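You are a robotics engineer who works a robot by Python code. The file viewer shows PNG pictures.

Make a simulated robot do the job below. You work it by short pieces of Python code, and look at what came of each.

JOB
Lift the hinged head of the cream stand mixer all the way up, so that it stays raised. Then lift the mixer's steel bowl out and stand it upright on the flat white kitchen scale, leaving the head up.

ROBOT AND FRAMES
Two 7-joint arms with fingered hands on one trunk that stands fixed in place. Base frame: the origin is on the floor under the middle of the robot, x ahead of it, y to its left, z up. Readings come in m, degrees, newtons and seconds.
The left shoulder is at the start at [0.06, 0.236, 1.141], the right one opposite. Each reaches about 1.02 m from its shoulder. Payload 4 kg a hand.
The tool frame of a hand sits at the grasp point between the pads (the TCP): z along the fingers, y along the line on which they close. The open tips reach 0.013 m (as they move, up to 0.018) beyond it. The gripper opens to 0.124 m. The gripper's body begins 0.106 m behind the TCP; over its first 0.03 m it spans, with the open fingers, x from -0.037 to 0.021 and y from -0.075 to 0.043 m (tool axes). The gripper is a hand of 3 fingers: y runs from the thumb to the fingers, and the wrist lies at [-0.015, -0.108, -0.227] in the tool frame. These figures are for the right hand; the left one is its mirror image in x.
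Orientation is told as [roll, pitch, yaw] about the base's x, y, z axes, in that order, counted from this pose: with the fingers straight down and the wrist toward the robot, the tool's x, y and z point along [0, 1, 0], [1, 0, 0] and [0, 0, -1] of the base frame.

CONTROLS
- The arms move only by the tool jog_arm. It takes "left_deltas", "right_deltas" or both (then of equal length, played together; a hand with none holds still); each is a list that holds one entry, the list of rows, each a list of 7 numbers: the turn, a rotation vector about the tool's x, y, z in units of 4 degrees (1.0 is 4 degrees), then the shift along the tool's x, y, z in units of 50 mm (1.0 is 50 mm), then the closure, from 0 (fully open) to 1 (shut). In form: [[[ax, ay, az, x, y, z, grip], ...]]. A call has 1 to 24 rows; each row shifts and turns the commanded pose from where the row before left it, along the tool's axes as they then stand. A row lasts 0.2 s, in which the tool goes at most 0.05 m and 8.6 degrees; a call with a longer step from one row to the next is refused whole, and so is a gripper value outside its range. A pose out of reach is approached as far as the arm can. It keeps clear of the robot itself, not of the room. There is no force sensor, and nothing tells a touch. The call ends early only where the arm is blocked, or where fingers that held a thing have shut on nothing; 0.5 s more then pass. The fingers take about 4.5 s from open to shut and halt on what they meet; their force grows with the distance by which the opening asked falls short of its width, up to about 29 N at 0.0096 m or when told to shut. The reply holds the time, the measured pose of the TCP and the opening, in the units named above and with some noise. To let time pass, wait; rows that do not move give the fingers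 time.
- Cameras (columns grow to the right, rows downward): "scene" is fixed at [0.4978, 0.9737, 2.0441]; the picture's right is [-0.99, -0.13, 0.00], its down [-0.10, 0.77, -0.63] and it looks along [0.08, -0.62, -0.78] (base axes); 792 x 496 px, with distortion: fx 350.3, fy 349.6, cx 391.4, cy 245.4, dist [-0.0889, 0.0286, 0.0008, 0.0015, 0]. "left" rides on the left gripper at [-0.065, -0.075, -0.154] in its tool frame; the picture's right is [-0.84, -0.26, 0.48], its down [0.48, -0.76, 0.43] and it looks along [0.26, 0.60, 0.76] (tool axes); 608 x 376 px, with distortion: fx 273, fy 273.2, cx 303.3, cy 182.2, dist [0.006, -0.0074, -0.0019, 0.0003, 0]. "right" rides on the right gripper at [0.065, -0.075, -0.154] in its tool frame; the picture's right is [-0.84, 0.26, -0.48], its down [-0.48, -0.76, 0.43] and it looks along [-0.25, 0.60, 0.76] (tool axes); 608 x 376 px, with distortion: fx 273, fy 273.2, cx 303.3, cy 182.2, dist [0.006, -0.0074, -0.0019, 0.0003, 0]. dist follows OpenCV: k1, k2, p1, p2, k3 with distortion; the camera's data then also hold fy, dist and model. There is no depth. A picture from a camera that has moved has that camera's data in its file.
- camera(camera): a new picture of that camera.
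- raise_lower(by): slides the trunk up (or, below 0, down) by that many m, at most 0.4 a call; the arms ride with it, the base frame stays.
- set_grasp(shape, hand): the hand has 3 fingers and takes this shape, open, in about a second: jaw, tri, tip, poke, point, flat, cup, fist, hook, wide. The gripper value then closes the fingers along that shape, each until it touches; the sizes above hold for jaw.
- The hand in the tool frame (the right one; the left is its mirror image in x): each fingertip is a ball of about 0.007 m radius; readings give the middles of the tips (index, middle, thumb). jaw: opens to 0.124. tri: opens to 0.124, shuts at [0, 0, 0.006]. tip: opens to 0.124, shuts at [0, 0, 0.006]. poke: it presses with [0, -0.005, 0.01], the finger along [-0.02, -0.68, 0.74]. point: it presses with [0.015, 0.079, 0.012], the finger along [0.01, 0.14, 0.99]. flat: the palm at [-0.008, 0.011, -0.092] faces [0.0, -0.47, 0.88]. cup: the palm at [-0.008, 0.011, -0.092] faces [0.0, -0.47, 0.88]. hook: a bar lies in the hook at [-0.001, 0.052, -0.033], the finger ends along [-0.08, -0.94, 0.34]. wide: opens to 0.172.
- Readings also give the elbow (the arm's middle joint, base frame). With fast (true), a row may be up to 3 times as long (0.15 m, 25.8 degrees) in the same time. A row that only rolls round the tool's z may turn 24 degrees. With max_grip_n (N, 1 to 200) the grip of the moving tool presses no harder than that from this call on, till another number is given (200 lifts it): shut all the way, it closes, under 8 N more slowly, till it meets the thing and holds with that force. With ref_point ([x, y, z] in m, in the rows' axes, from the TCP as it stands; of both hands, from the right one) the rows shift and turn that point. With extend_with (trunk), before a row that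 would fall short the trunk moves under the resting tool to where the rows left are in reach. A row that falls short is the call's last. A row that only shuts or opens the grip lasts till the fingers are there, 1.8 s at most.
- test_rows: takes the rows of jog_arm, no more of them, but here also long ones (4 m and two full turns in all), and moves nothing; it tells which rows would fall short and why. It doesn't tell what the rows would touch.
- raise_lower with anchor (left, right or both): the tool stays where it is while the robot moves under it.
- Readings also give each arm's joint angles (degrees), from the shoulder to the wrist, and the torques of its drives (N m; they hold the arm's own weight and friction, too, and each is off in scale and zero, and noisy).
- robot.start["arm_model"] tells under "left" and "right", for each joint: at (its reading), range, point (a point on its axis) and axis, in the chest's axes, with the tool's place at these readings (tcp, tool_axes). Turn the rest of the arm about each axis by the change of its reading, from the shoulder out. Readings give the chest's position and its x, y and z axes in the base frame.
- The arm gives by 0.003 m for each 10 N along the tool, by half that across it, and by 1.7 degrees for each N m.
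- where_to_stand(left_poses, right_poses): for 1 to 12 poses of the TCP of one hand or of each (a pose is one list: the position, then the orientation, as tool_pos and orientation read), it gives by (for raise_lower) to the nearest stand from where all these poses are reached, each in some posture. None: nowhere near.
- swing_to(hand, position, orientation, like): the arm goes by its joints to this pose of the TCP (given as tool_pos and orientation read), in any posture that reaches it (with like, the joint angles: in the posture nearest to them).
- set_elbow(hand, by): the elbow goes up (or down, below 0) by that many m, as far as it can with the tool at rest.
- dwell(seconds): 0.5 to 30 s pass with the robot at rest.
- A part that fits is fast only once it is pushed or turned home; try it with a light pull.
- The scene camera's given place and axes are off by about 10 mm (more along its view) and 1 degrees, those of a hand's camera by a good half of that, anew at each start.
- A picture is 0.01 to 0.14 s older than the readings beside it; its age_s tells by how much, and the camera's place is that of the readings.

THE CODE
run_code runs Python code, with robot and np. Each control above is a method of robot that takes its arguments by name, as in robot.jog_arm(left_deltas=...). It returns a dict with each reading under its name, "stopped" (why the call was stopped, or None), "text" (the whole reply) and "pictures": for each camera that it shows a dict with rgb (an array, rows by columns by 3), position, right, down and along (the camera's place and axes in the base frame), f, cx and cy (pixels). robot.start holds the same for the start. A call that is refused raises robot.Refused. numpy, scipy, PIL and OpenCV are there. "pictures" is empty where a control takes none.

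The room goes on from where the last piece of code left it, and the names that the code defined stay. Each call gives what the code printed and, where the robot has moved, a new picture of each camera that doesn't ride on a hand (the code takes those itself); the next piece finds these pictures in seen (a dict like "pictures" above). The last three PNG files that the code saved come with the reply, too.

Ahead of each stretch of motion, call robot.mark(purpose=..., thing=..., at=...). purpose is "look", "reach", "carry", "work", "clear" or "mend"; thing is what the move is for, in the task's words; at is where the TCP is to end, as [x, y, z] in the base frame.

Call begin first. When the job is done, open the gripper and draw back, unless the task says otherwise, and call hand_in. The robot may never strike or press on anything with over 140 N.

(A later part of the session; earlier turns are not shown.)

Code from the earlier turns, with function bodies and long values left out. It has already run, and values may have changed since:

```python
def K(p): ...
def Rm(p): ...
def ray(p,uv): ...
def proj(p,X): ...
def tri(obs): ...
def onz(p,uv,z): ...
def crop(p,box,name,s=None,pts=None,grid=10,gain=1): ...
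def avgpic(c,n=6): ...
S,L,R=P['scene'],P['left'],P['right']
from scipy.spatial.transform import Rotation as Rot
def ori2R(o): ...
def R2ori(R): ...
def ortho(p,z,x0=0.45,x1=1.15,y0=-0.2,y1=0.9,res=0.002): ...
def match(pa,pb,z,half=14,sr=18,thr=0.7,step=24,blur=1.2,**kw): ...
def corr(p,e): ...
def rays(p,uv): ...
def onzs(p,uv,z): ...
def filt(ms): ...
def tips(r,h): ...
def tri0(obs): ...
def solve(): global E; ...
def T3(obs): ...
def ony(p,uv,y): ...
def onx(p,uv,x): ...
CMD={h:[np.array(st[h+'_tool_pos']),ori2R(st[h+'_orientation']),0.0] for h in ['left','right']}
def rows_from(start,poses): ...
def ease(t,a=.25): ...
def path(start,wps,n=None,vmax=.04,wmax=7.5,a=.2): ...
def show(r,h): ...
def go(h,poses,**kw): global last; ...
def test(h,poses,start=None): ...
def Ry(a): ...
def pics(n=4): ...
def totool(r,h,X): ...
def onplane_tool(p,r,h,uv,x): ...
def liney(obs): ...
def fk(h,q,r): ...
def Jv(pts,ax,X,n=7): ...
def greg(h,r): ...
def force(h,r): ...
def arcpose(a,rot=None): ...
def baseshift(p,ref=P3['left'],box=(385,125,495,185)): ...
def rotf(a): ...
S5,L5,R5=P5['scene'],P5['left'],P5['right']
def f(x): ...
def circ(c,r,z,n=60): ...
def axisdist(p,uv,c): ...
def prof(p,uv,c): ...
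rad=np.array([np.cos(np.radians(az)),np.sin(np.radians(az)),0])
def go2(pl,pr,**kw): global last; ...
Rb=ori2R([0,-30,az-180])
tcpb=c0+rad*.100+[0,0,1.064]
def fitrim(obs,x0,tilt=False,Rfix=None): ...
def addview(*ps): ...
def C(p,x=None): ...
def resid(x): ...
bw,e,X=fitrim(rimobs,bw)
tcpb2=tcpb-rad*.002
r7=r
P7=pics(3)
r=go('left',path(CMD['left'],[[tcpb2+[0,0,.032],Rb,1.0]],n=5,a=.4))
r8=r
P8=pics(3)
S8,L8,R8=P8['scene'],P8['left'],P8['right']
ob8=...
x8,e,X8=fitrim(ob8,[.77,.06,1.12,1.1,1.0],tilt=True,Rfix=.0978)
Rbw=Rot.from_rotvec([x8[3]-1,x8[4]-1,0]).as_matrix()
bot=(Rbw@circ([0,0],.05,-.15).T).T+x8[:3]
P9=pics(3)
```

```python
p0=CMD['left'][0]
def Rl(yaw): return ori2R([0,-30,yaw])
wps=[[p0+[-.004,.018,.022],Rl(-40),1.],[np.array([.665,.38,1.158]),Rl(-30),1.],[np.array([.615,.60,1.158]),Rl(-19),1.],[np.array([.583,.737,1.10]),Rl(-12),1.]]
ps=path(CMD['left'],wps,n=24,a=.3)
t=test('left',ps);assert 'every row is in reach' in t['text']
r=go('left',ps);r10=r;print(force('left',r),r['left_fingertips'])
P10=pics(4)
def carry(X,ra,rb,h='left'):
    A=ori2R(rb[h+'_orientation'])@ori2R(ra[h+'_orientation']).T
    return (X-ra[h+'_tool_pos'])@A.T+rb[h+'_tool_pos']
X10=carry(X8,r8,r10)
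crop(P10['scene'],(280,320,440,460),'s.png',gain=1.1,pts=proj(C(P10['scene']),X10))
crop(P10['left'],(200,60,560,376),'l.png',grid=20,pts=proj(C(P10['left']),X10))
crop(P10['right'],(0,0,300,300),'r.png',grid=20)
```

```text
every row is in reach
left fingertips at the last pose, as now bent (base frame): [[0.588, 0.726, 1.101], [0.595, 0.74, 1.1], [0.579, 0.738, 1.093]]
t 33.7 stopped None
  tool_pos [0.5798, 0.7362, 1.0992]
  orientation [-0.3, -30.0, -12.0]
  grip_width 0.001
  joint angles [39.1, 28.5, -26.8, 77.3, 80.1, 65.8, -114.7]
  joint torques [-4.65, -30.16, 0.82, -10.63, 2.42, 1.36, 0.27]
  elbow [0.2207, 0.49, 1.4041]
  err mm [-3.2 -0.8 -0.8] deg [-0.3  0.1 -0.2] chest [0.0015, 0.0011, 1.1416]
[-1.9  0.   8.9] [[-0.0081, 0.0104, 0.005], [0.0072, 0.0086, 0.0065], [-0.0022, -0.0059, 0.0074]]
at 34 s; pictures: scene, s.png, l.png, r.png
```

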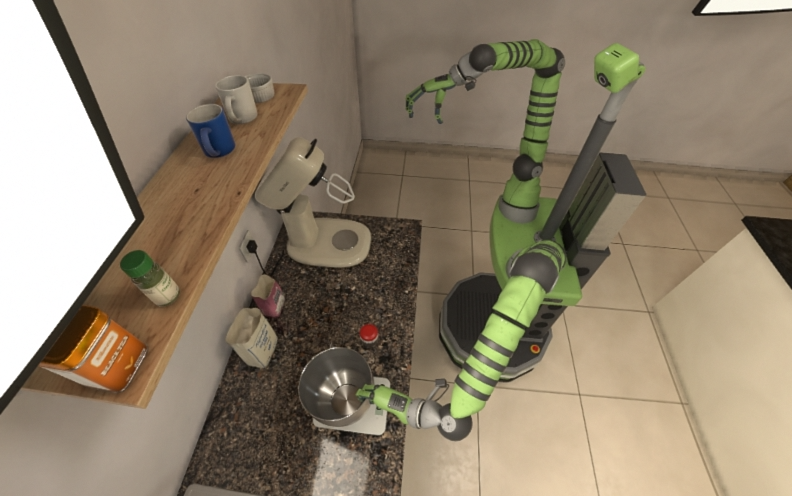

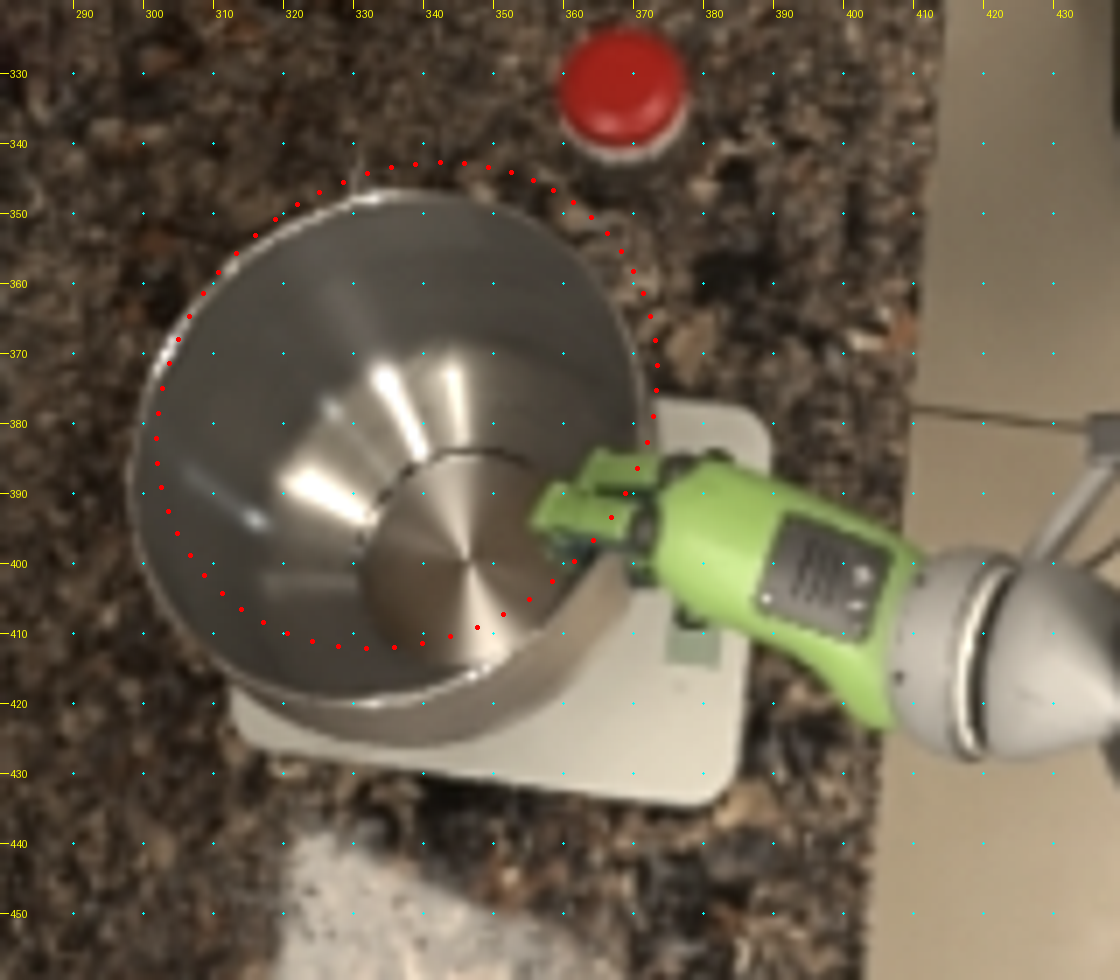

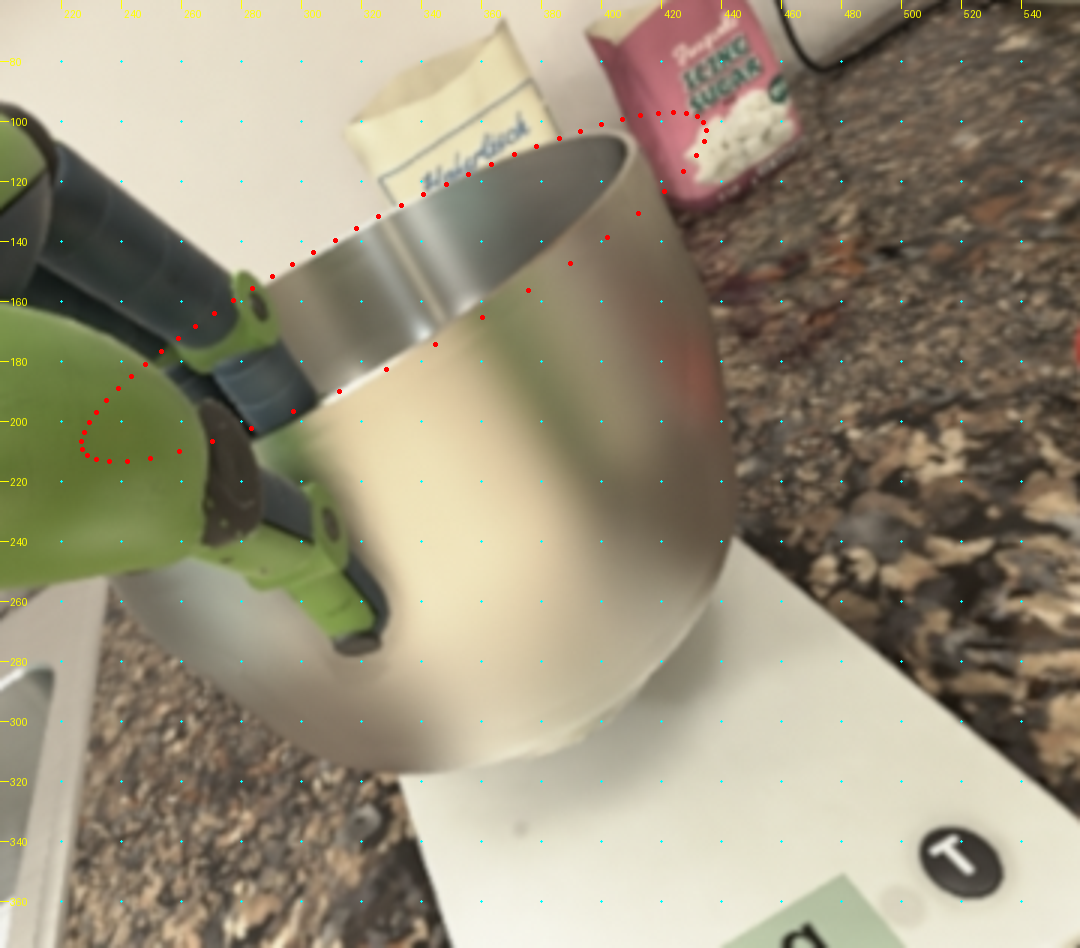

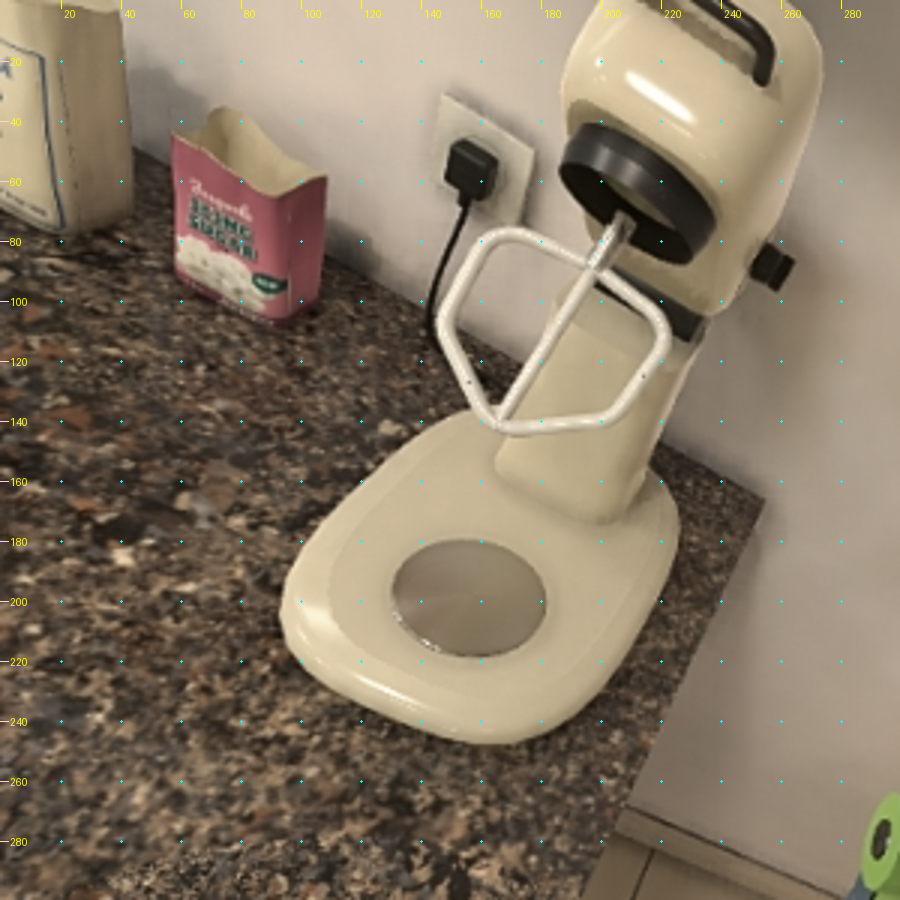

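```python
S10,L10,R10=P10['scene'],P10['left'],P10['right']
print('T button',T3([(S,(381.5,386.3)),(L10,(520,347))]),'spot',T3([(S,(353.3,417.5)),(L10,(373,335.7))]),'lcd',T3([(S,(376.8,394.2)),(L10,(481,350.5))]))
ob10=[(S10,[(298.3,388),(303,370),(313,357),(332,347.8),(345,347.3),(360,353.5),(369,366),(371.3,380),(360,406),(348,415.8),(331,420),(315,417.5),(303,406)]),
(L10,[(295,151.5),(330,130),(370,111),(400,103),(410,111),(392,132),(360,159),(330,179),(306,194),(286,205)])]
x10,e,X10=fitrim(ob10,[.68,.70,1.11,1.05,1.15],tilt=True,Rfix=.0978);print(x10,np.degrees(x10[3:]-1),e.round(1))
Rbw=Rot.from_rotvec([x10[3]-1,x10[4]-1,0]).as_matrix()
print('tips in bowl frame',[(np.hypot(*v[:2]).round(4),v[2].round(4)) for v in (tips(r10,'left')-x10[:3])@Rbw])
bc=x10[:3]+Rbw@[0,0,-.147];print('bottom centre',bc,proj(C(S10),bc))
print('seat',T3([(S10,(344.5,239.5)),(R10,(155.6,198))]),prof(C(R10),(130.3,200),bw),prof(C(R10),(181.5,200),bw),prof(C(R10),(155,179),bw),prof(C(R10),(156,218.7),bw))
print('scale',[onz(C(S),uv,.927) for uv in [(323,370.5),(390.5,377.5),(384.5,435.5),(311.5,425.5)]])
```

```text
T button (array([0.5659, 0.6464, 0.9249]), [[-0.0, -0.0], [-0.0, 0.1]]) spot (array([0.639 , 0.7493, 0.9269]), [[-0.0, -0.1], [-0.1, 0.3]]) lcd (array([0.5776, 0.672 , 0.925 ]), [[-0.0, -0.1], [-0.2, 0.4]])
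[0.68021002 0.70262117 1.11667212 1.04588253 1.13797265] [2.62887509 7.90525025] [-0.7 -0.7 -0.8 -0.3 -0.3 -0.7 -0.6 -0.6 -0.4 -0.8 -0.4 -1.3 -0.9  0.4
 -0.3 -0.1  0.3 -1.   0.4 -0.   0.4 -0.  -0.1]
tips in bowl frame [(np.float64(0.0904), np.float64(-0.0299)), (np.float64(0.0927), np.float64(-0.0325)), (np.float64(0.102), np.float64(-0.042))]
bottom centre [0.65999943 0.70934216 0.97122329] [[347.23894101 399.19534282]]
seat (array([0.7903, 0.0811, 0.9448]), [[0.2, 0.1], [0.3, -0.2]]) [(0.94, np.float64(0.0517)), (0.95, np.float64(0.0534)), (0.96, np.float64(0.0559)), (0.97, np.float64(0.0591)), (1.0, np.float64(0.0712)), (1.01, np.float64(0.0759)), (1.02, np.float64(0.0809))] [(0.94, np.float64(0.0572)), (0.95, np.float64(0.0549)), (0.96, np.float64(0.0532)), (0.97, np.float64(0.0526)), (1.0, np.float64(0.0562)), (1.01, np.float64(0.059)), (1.02, np.float64(0.0626))] [(0.94, np.float64(0.0604)), (0.95, np.float64(0.0529)), (0.96, np.float64(0.0455)), (0.97, np.float64(0.0383)), (1.0, np.float64(0.0188)), (1.01, np.float64(0.0148)), (1.02, np.float64(0.0144))] [(0.94, np.float64(0.0521)), (0.95, np.float64(0.0579)), (0.96, np.float64(0.0637)), (0.97, np.float64(0.0695)), (1.0, np.float64(0.087)), (1.01, np.float64(0.0928)), (1.02, np.float64(0.0987))]
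scale [array([0.7614, 0.6188, 0.927 ]), array([0.5405, 0.6161, 0.927 ]), array([0.5393, 0.7887, 0.927 ]), array([0.7595, 0.7873, 0.927 ])]
at 34 s; pictures: none, as the robot has not moved
```

```python
H=.1545;zs=.9255
rv=np.array([x10[3]-1,x10[4]-1,0]);lean=Rbw[:,2].copy();lean[2]=0;lean/=np.linalg.norm(lean)
tp=tips(r10,'left');pin=(tp[0]+tp[1]+2*tp[2])/4
pin_b=Rbw.T@(pin-x10[:3])+[0,0,H]      # from the bottom's centre
pin_t=totool(r10,'left',pin)
off=CMD['left'][0]-np.array(r10['left_tool_pos'])
goal=np.array([.658,.704,zs]);edge=goal+.05*lean
Rh=Rot.from_rotvec(-.45*rv).as_matrix()@CMD['left'][1]
def tcp_for(k,dz=0): return edge+Rot.from_rotvec(k*rv).apply(pin_b-.05*lean)-Rh@pin_t+off+[0,0,dz]
print(tcp_for(.55),tcp_for(0))
robot.mark(purpose='carry',thing="mixer's steel bowl, onto the kitchen scale",at=tcp_for(0).tolist())
r=go('left',path(CMD['left'],[[tcp_for(.55),Rh,1.],[tcp_for(0,-.002),Rh,1.]],n=9,a=.35));r11=r;print(force('left',r),r['left_fingertips'])
P11=pics(4)
Xg=circ(goal,.0978,zs+H)
crop(P11['scene'],(280,320,440,460),'s.png',gain=1.1,pts=proj(C(P11['scene']),Xg))
crop(P11['left'],(200,60,608,376),'l.png',s=3,grid=20,pts=proj(C(P11['left']),Xg))
```

```text
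[0.57392264 0.73394749 1.05997026] [0.56454419 0.73706628 1.04863394]
t 35.8 stopped None
  tool_pos [0.5617, 0.7361, 1.0477]
  orientation [-0.5, -33.7, -11.6]
  grip_width 0.0001
  joint angles [43.9, 31.2, -24.4, 82.2, 86.5, 68.4, -125.0]
  joint torques [-4.19, -30.22, 0.97, -8.7, 1.94, 1.72, -0.02]
  elbow [0.2151, 0.5141, 1.3822]
  err mm [-2.8 -1.   1.1] deg [0.  0.  0.1] chest [0.0014, 0.0011, 1.1417]
[-2.  -0.2  7.3] [[-0.0068, 0.0125, 0.0048], [0.0079, 0.0057, 0.0044], [-0.0052, -0.0043, 0.0062]]
at 36 s; pictures: scene, s.png, l.png
```

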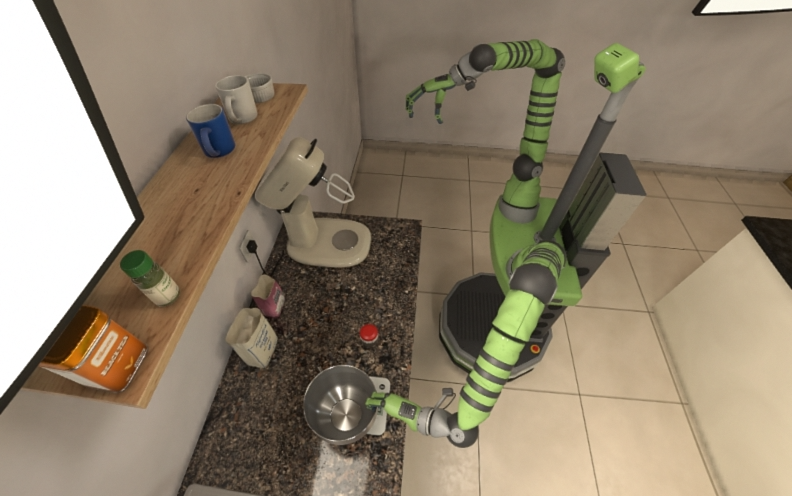

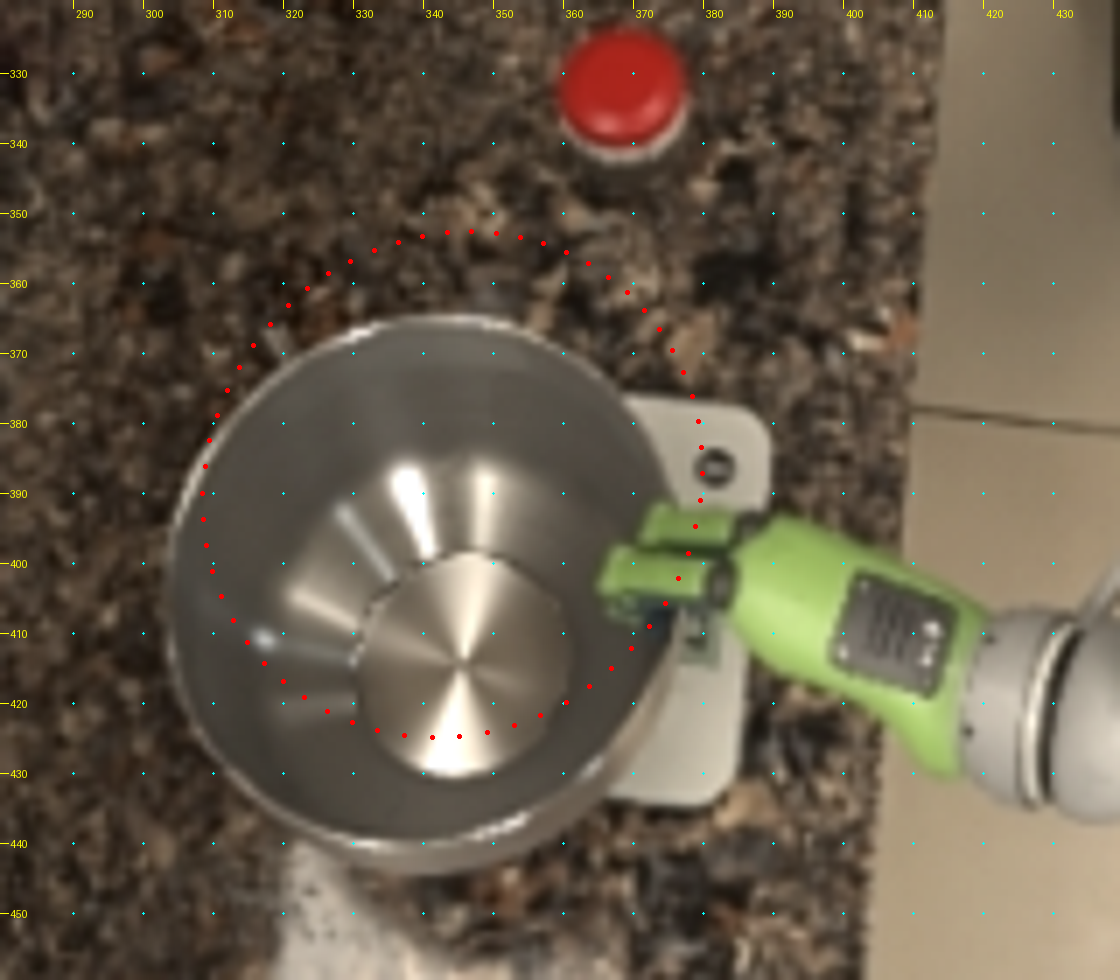

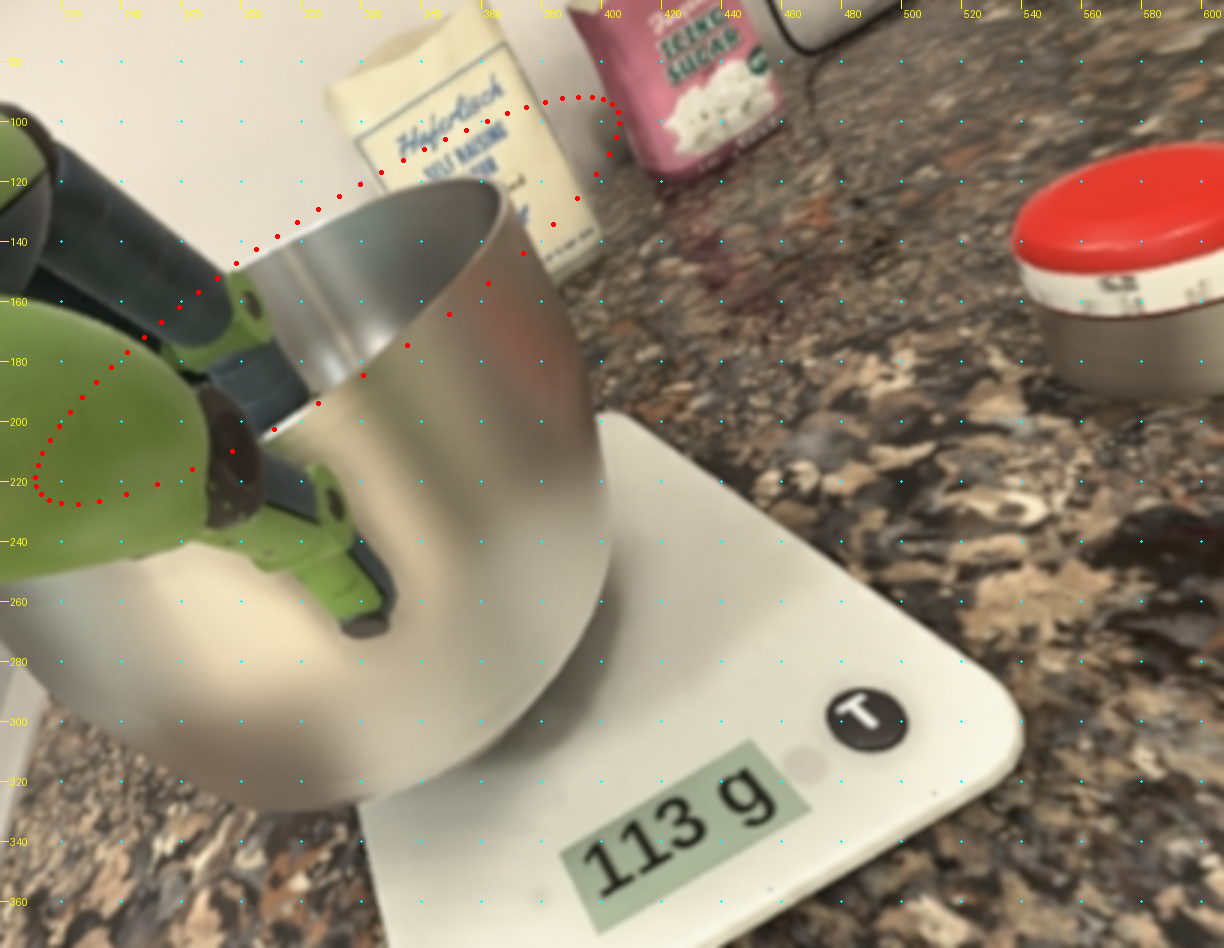

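```python
S11,L11=P11['scene'],P11['left']
ob11=[(S11,[(303.7,405),(306,390),(313,378),(329,366.8),(345,364.8),(360,369.5),(369,377),(375,412),(364,429),(352,437.3),(333,440),(320,434.5),(309,423)]),
(L11,[(280,147.5),(305,133),(330,122),(355,118.5),(368,128),(357,148),(330,174),(305,193),(289,204.5)])]
x11,e,X11=fitrim(ob11,[.67,.74,1.075,1.0,1.08],tilt=True,Rfix=.0978);print(x11,np.degrees(x11[3:]-1),e.round(1))
Rbw=Rot.from_rotvec([x11[3]-1,x11[4]-1,0]).as_matrix()
print('tips in bowl frame',[(np.hypot(*v[:2]).round(4),v[2].round(4)) for v in (tips(r11,'left')-x11[:3])@Rbw])
bot=(Rbw@circ([0,0],.05,-H).T).T+x11[:3];print('bottom z',bot[:,2].min(),bot[:,2].max(),bot.mean(0),onz(C(S11),(345.6,414.3),.932))
print('T button',T3([(S11,(381.5,386.3)),(L11,(488.5,299.3))]))
```

```text
[0.66197298 0.73897608 1.0795607  1.04532676 0.99589185] [ 2.59703196 -0.23537968] [-0.2 -0.6 -0.9 -0.7 -0.1  0.2  0.  -0.4 -0.5 -1.2 -1.4 -0.4  0.   0.9
 -0.4 -1.1  0.5 -0.8 -0.6  0.1  0.6  0.2]
tips in bowl frame [(np.float64(0.09), np.float64(-0.0279)), (np.float64(0.0918), np.float64(-0.0322)), (np.float64(0.1021), np.float64(-0.0385))]
bottom z 0.9229460747359848 0.9274952910546549 [0.66260747 0.74597665 0.92522068] [0.6629 0.7443 0.932 ]
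T button (array([0.5659, 0.6464, 0.9258]), [[0.0, -0.1], [-0.3, 0.3]])
at 36 s; pictures: none, as the robot has not moved
```

```python
p0=CMD['left'][0]
pe=p0+[-.002,-.040,-.002]
robot.mark(purpose='carry',thing="mixer's steel bowl, to the middle of the kitchen scale",at=pe.tolist())
r=go('left',path(CMD['left'],[[p0+[0,-.005,.008],Rh,1.],[p0+[-.002,-.035,.008],Rh,1.],[pe,Rh,1.]],n=9,a=.3));r12=r;print(force('left',r),r['left_fingertips'])
P12=pics(4)
crop(P12['scene'],(280,320,440,460),'s.png',gain=1.1,pts=proj(C(P12['scene']),Xg))
crop(P12['left'],(200,60,608,376),'l.png',s=3,grid=20,pts=proj(C(P12['left']),Xg))
```

```text
t 38.1 stopped None
  tool_pos [0.5589, 0.6969, 1.0467]
  orientation [-0.3, -33.8, -11.9]
  grip_width 0.0001
  joint angles [41.7, 27.2, -23.3, 91.0, 87.9, 65.3, -130.2]
  joint torques [-3.89, -26.59, -0.04, -7.89, 1.2, 1.29, 0.13]
  elbow [0.2078, 0.494, 1.4067]
  err mm [-3.6 -0.2  2.1] deg [ 0.1 -0.1 -0.1] chest [0.0013, 0.0008, 1.1416]
[-3.1  0.3  4.7] [[-0.0092, 0.012, 0.0064], [0.0103, 0.0076, 0.0049], [-0.003, -0.003, 0.0071]]
at 38 s; pictures: scene, s.png, l.png
```

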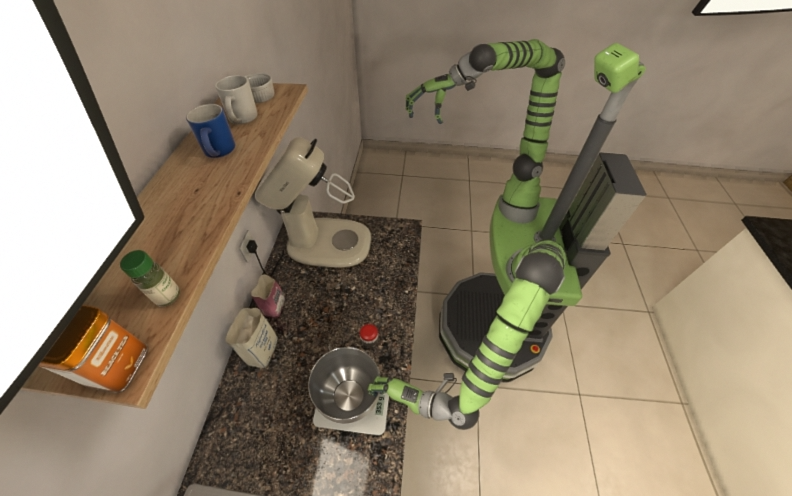

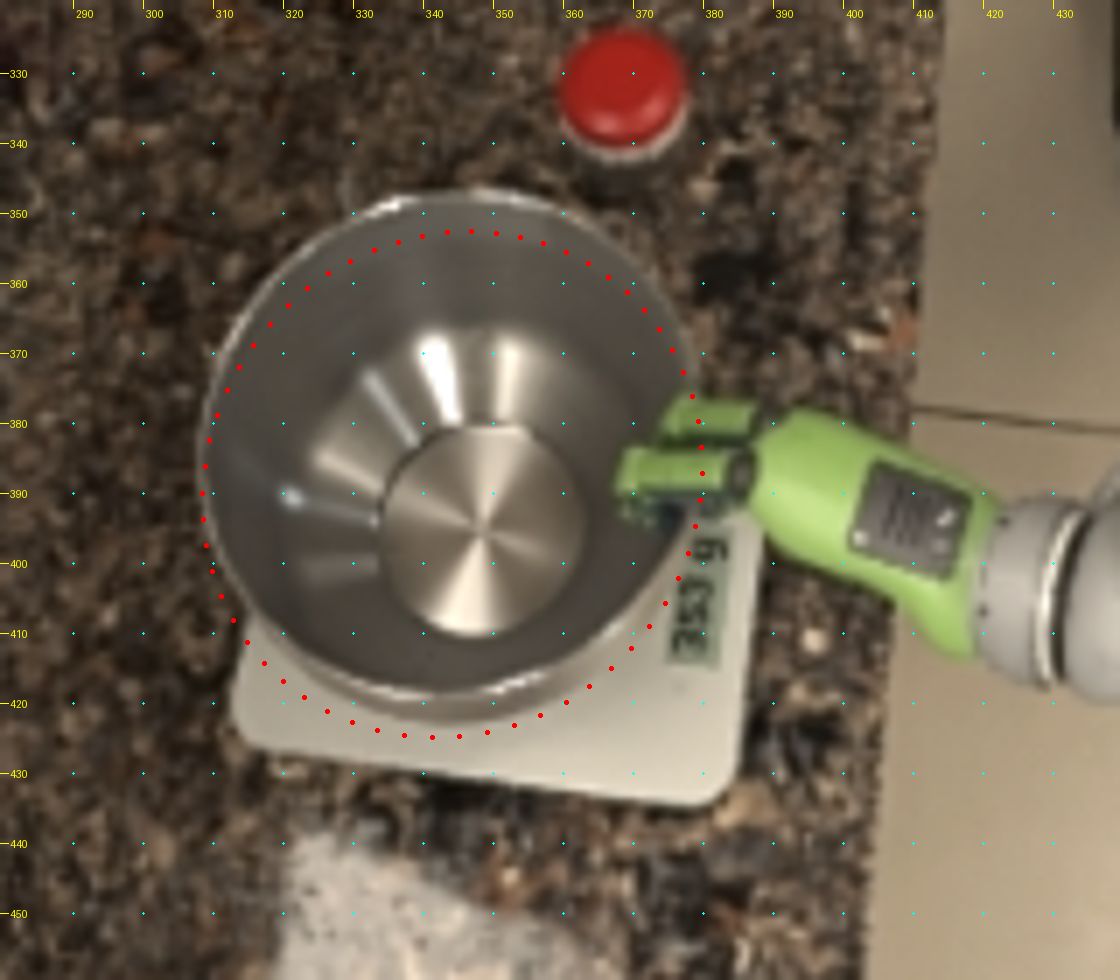

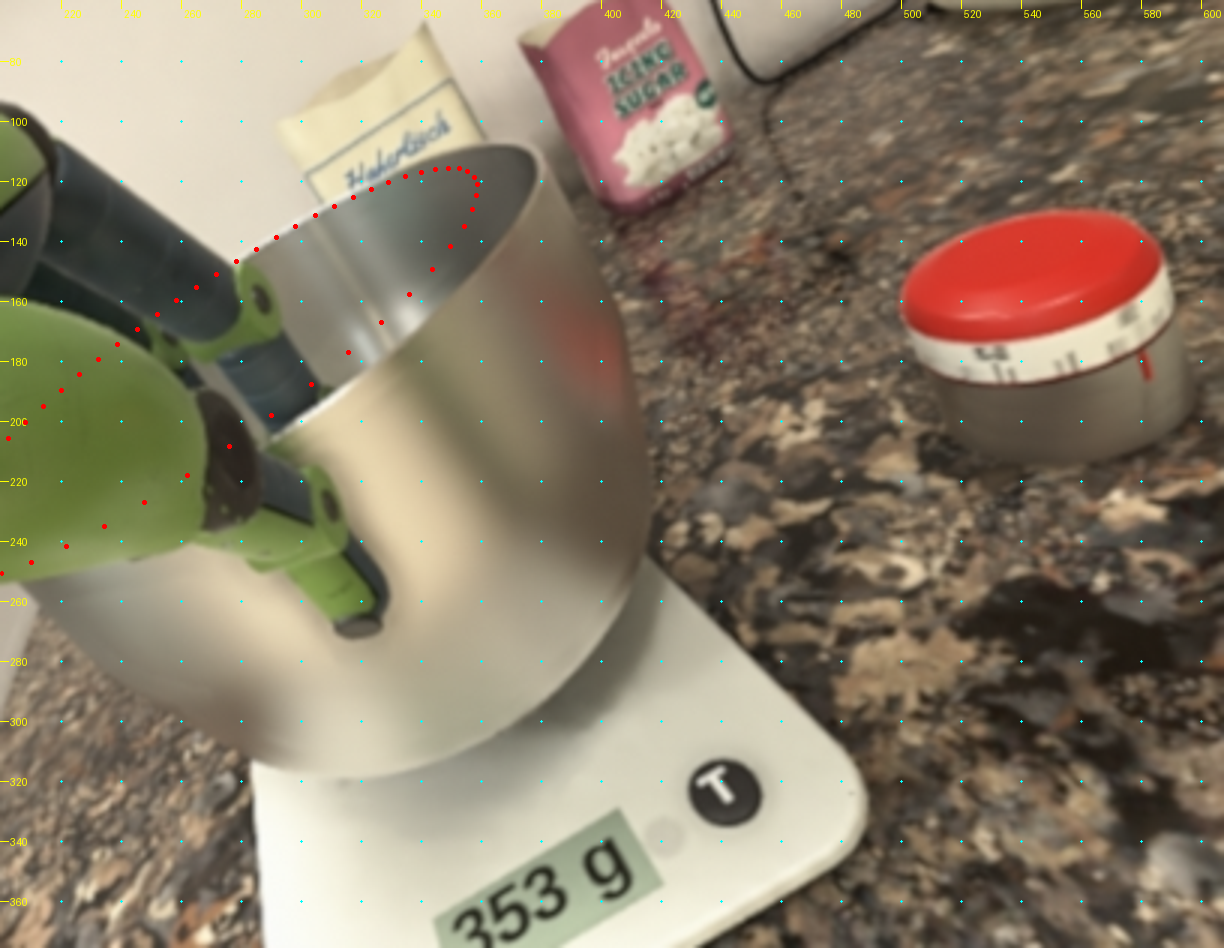

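```python
p0=CMD['left'][0];pend=np.array([.45,.62,1.25])
robot.mark(purpose='clear',thing="mixer's steel bowl on the kitchen scale",at=pend.tolist())
s0=[p0,Rh,.62]
ps=[s0]+path(s0,[[p0+[-.003,0,.065],Rh,.62],[pend,ori2R([0,-25,-8]),.3]],n=10,a=.3)
r=go('left',ps);r13=r
P13=pics(4)
crop(P13['scene'],(230,120,450,460),'s.png',gain=1.2,grid=20)
crop(P13['left'],(0,0,608,376),'l.png',s=2,grid=50)
crop(P13['right'],(0,0,300,300),'r.png',grid=20)
print('head shift',baseshift(P13['scene'],S5,(262,150,318,205)),'base',baseshift(P13['scene'],S,(285,252,365,272)),'timer',baseshift(P13['scene'],S,(355,320,382,343)),'scale',baseshift(P13['scene'],S,(360,423,390,440)))
```

```text
t 42.5 stopped None
  tool_pos [0.4496, 0.617, 1.2512]
  orientation [-0.2, -25.0, -8.0]
  grip_width 0.0875
  joint angles [30.3, -7.8, -23.4, 103.1, 54.8, 52.7, -96.9]
  joint torques [-1.41, -11.85, 2.57, -7.89, 1.0, 0.12, 0.03]
  elbow [0.0347, 0.3724, 1.5188]
  err mm [-0.4 -3.   1.2] deg [-0.2  0.  -0.1] chest [0.0016, 0.0007, 1.1417]
head shift [0.05 0.01] base [ 0.1  -0.14] timer [ 0.02 -0.01] scale [-0.01  0.02]
at 42 s; pictures: scene, s.png, l.png, r.png
```

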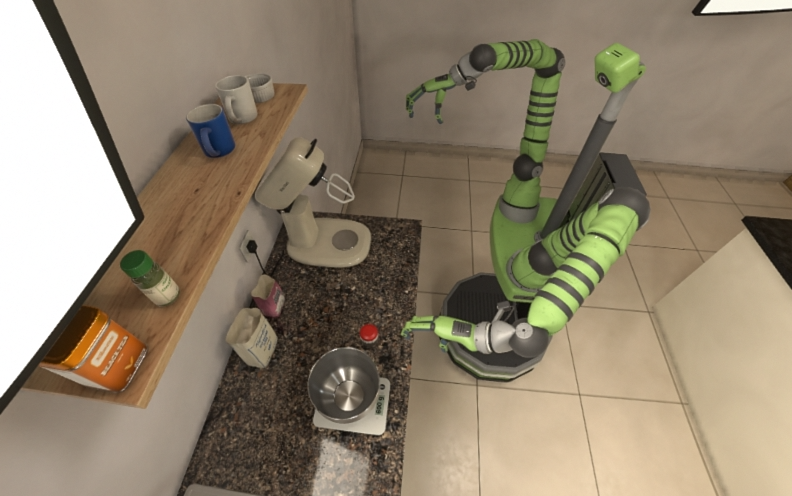

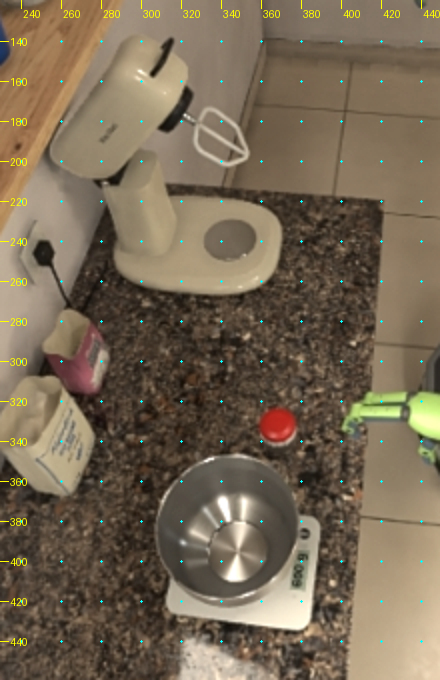

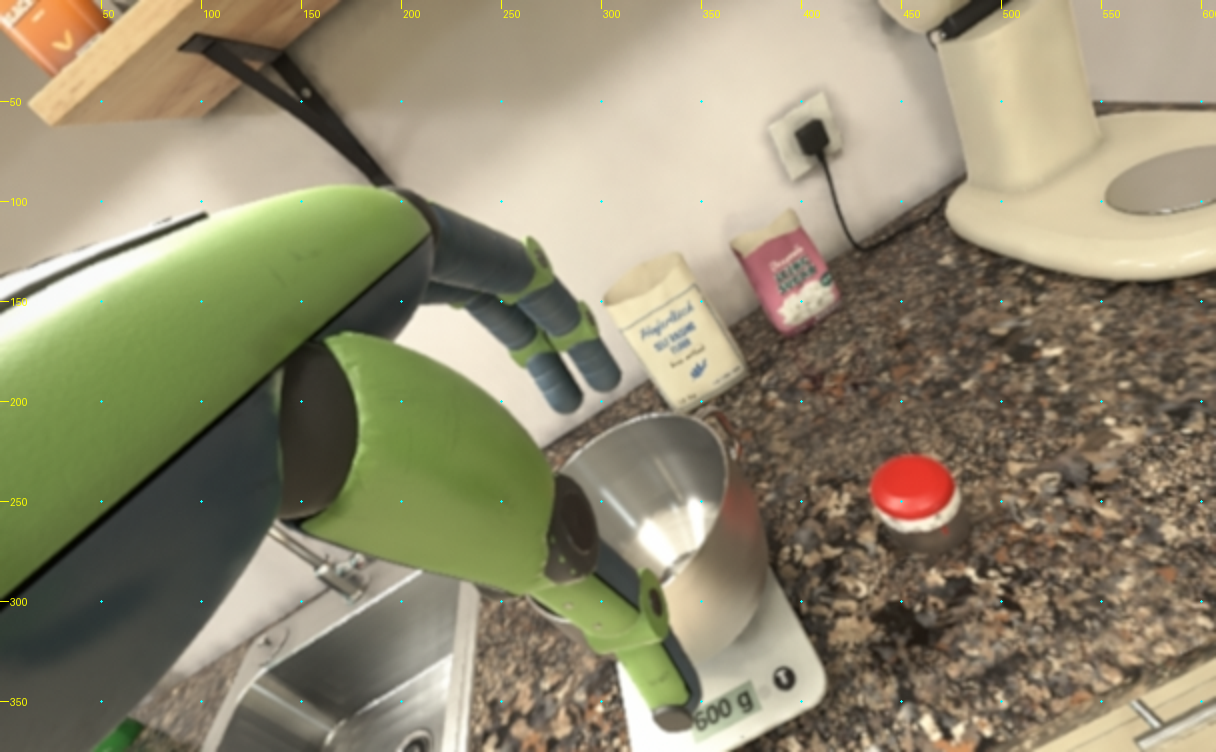

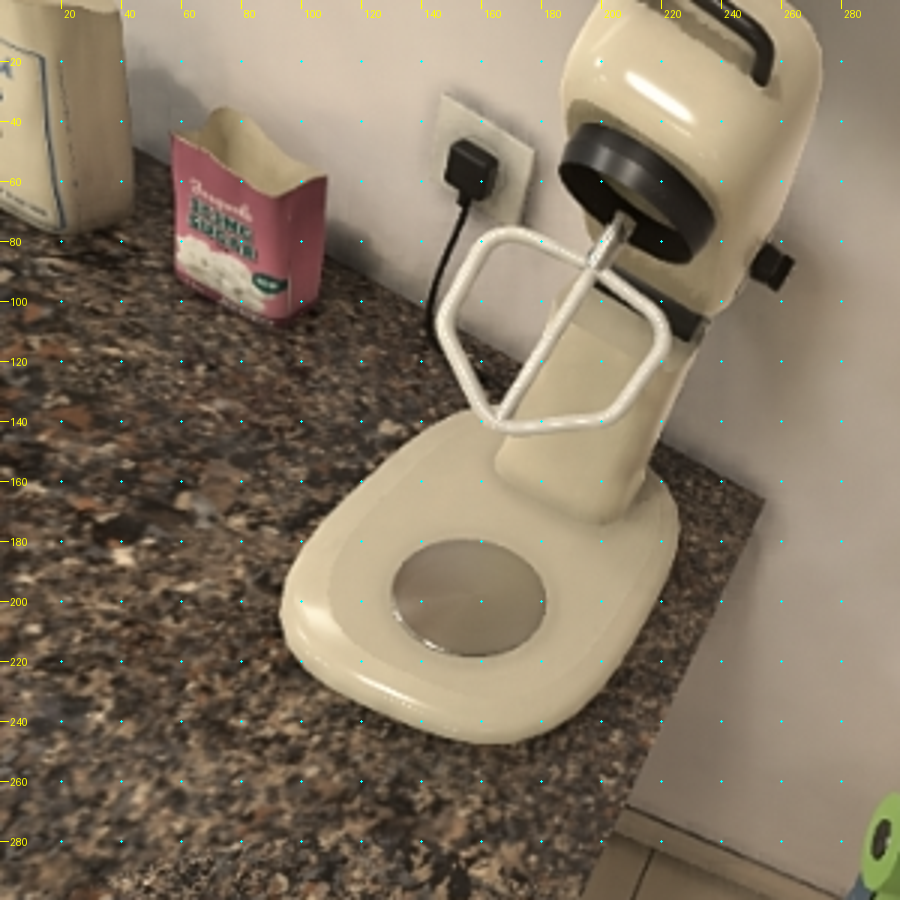

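Request:
hand_in()

```text
Handed in.
```

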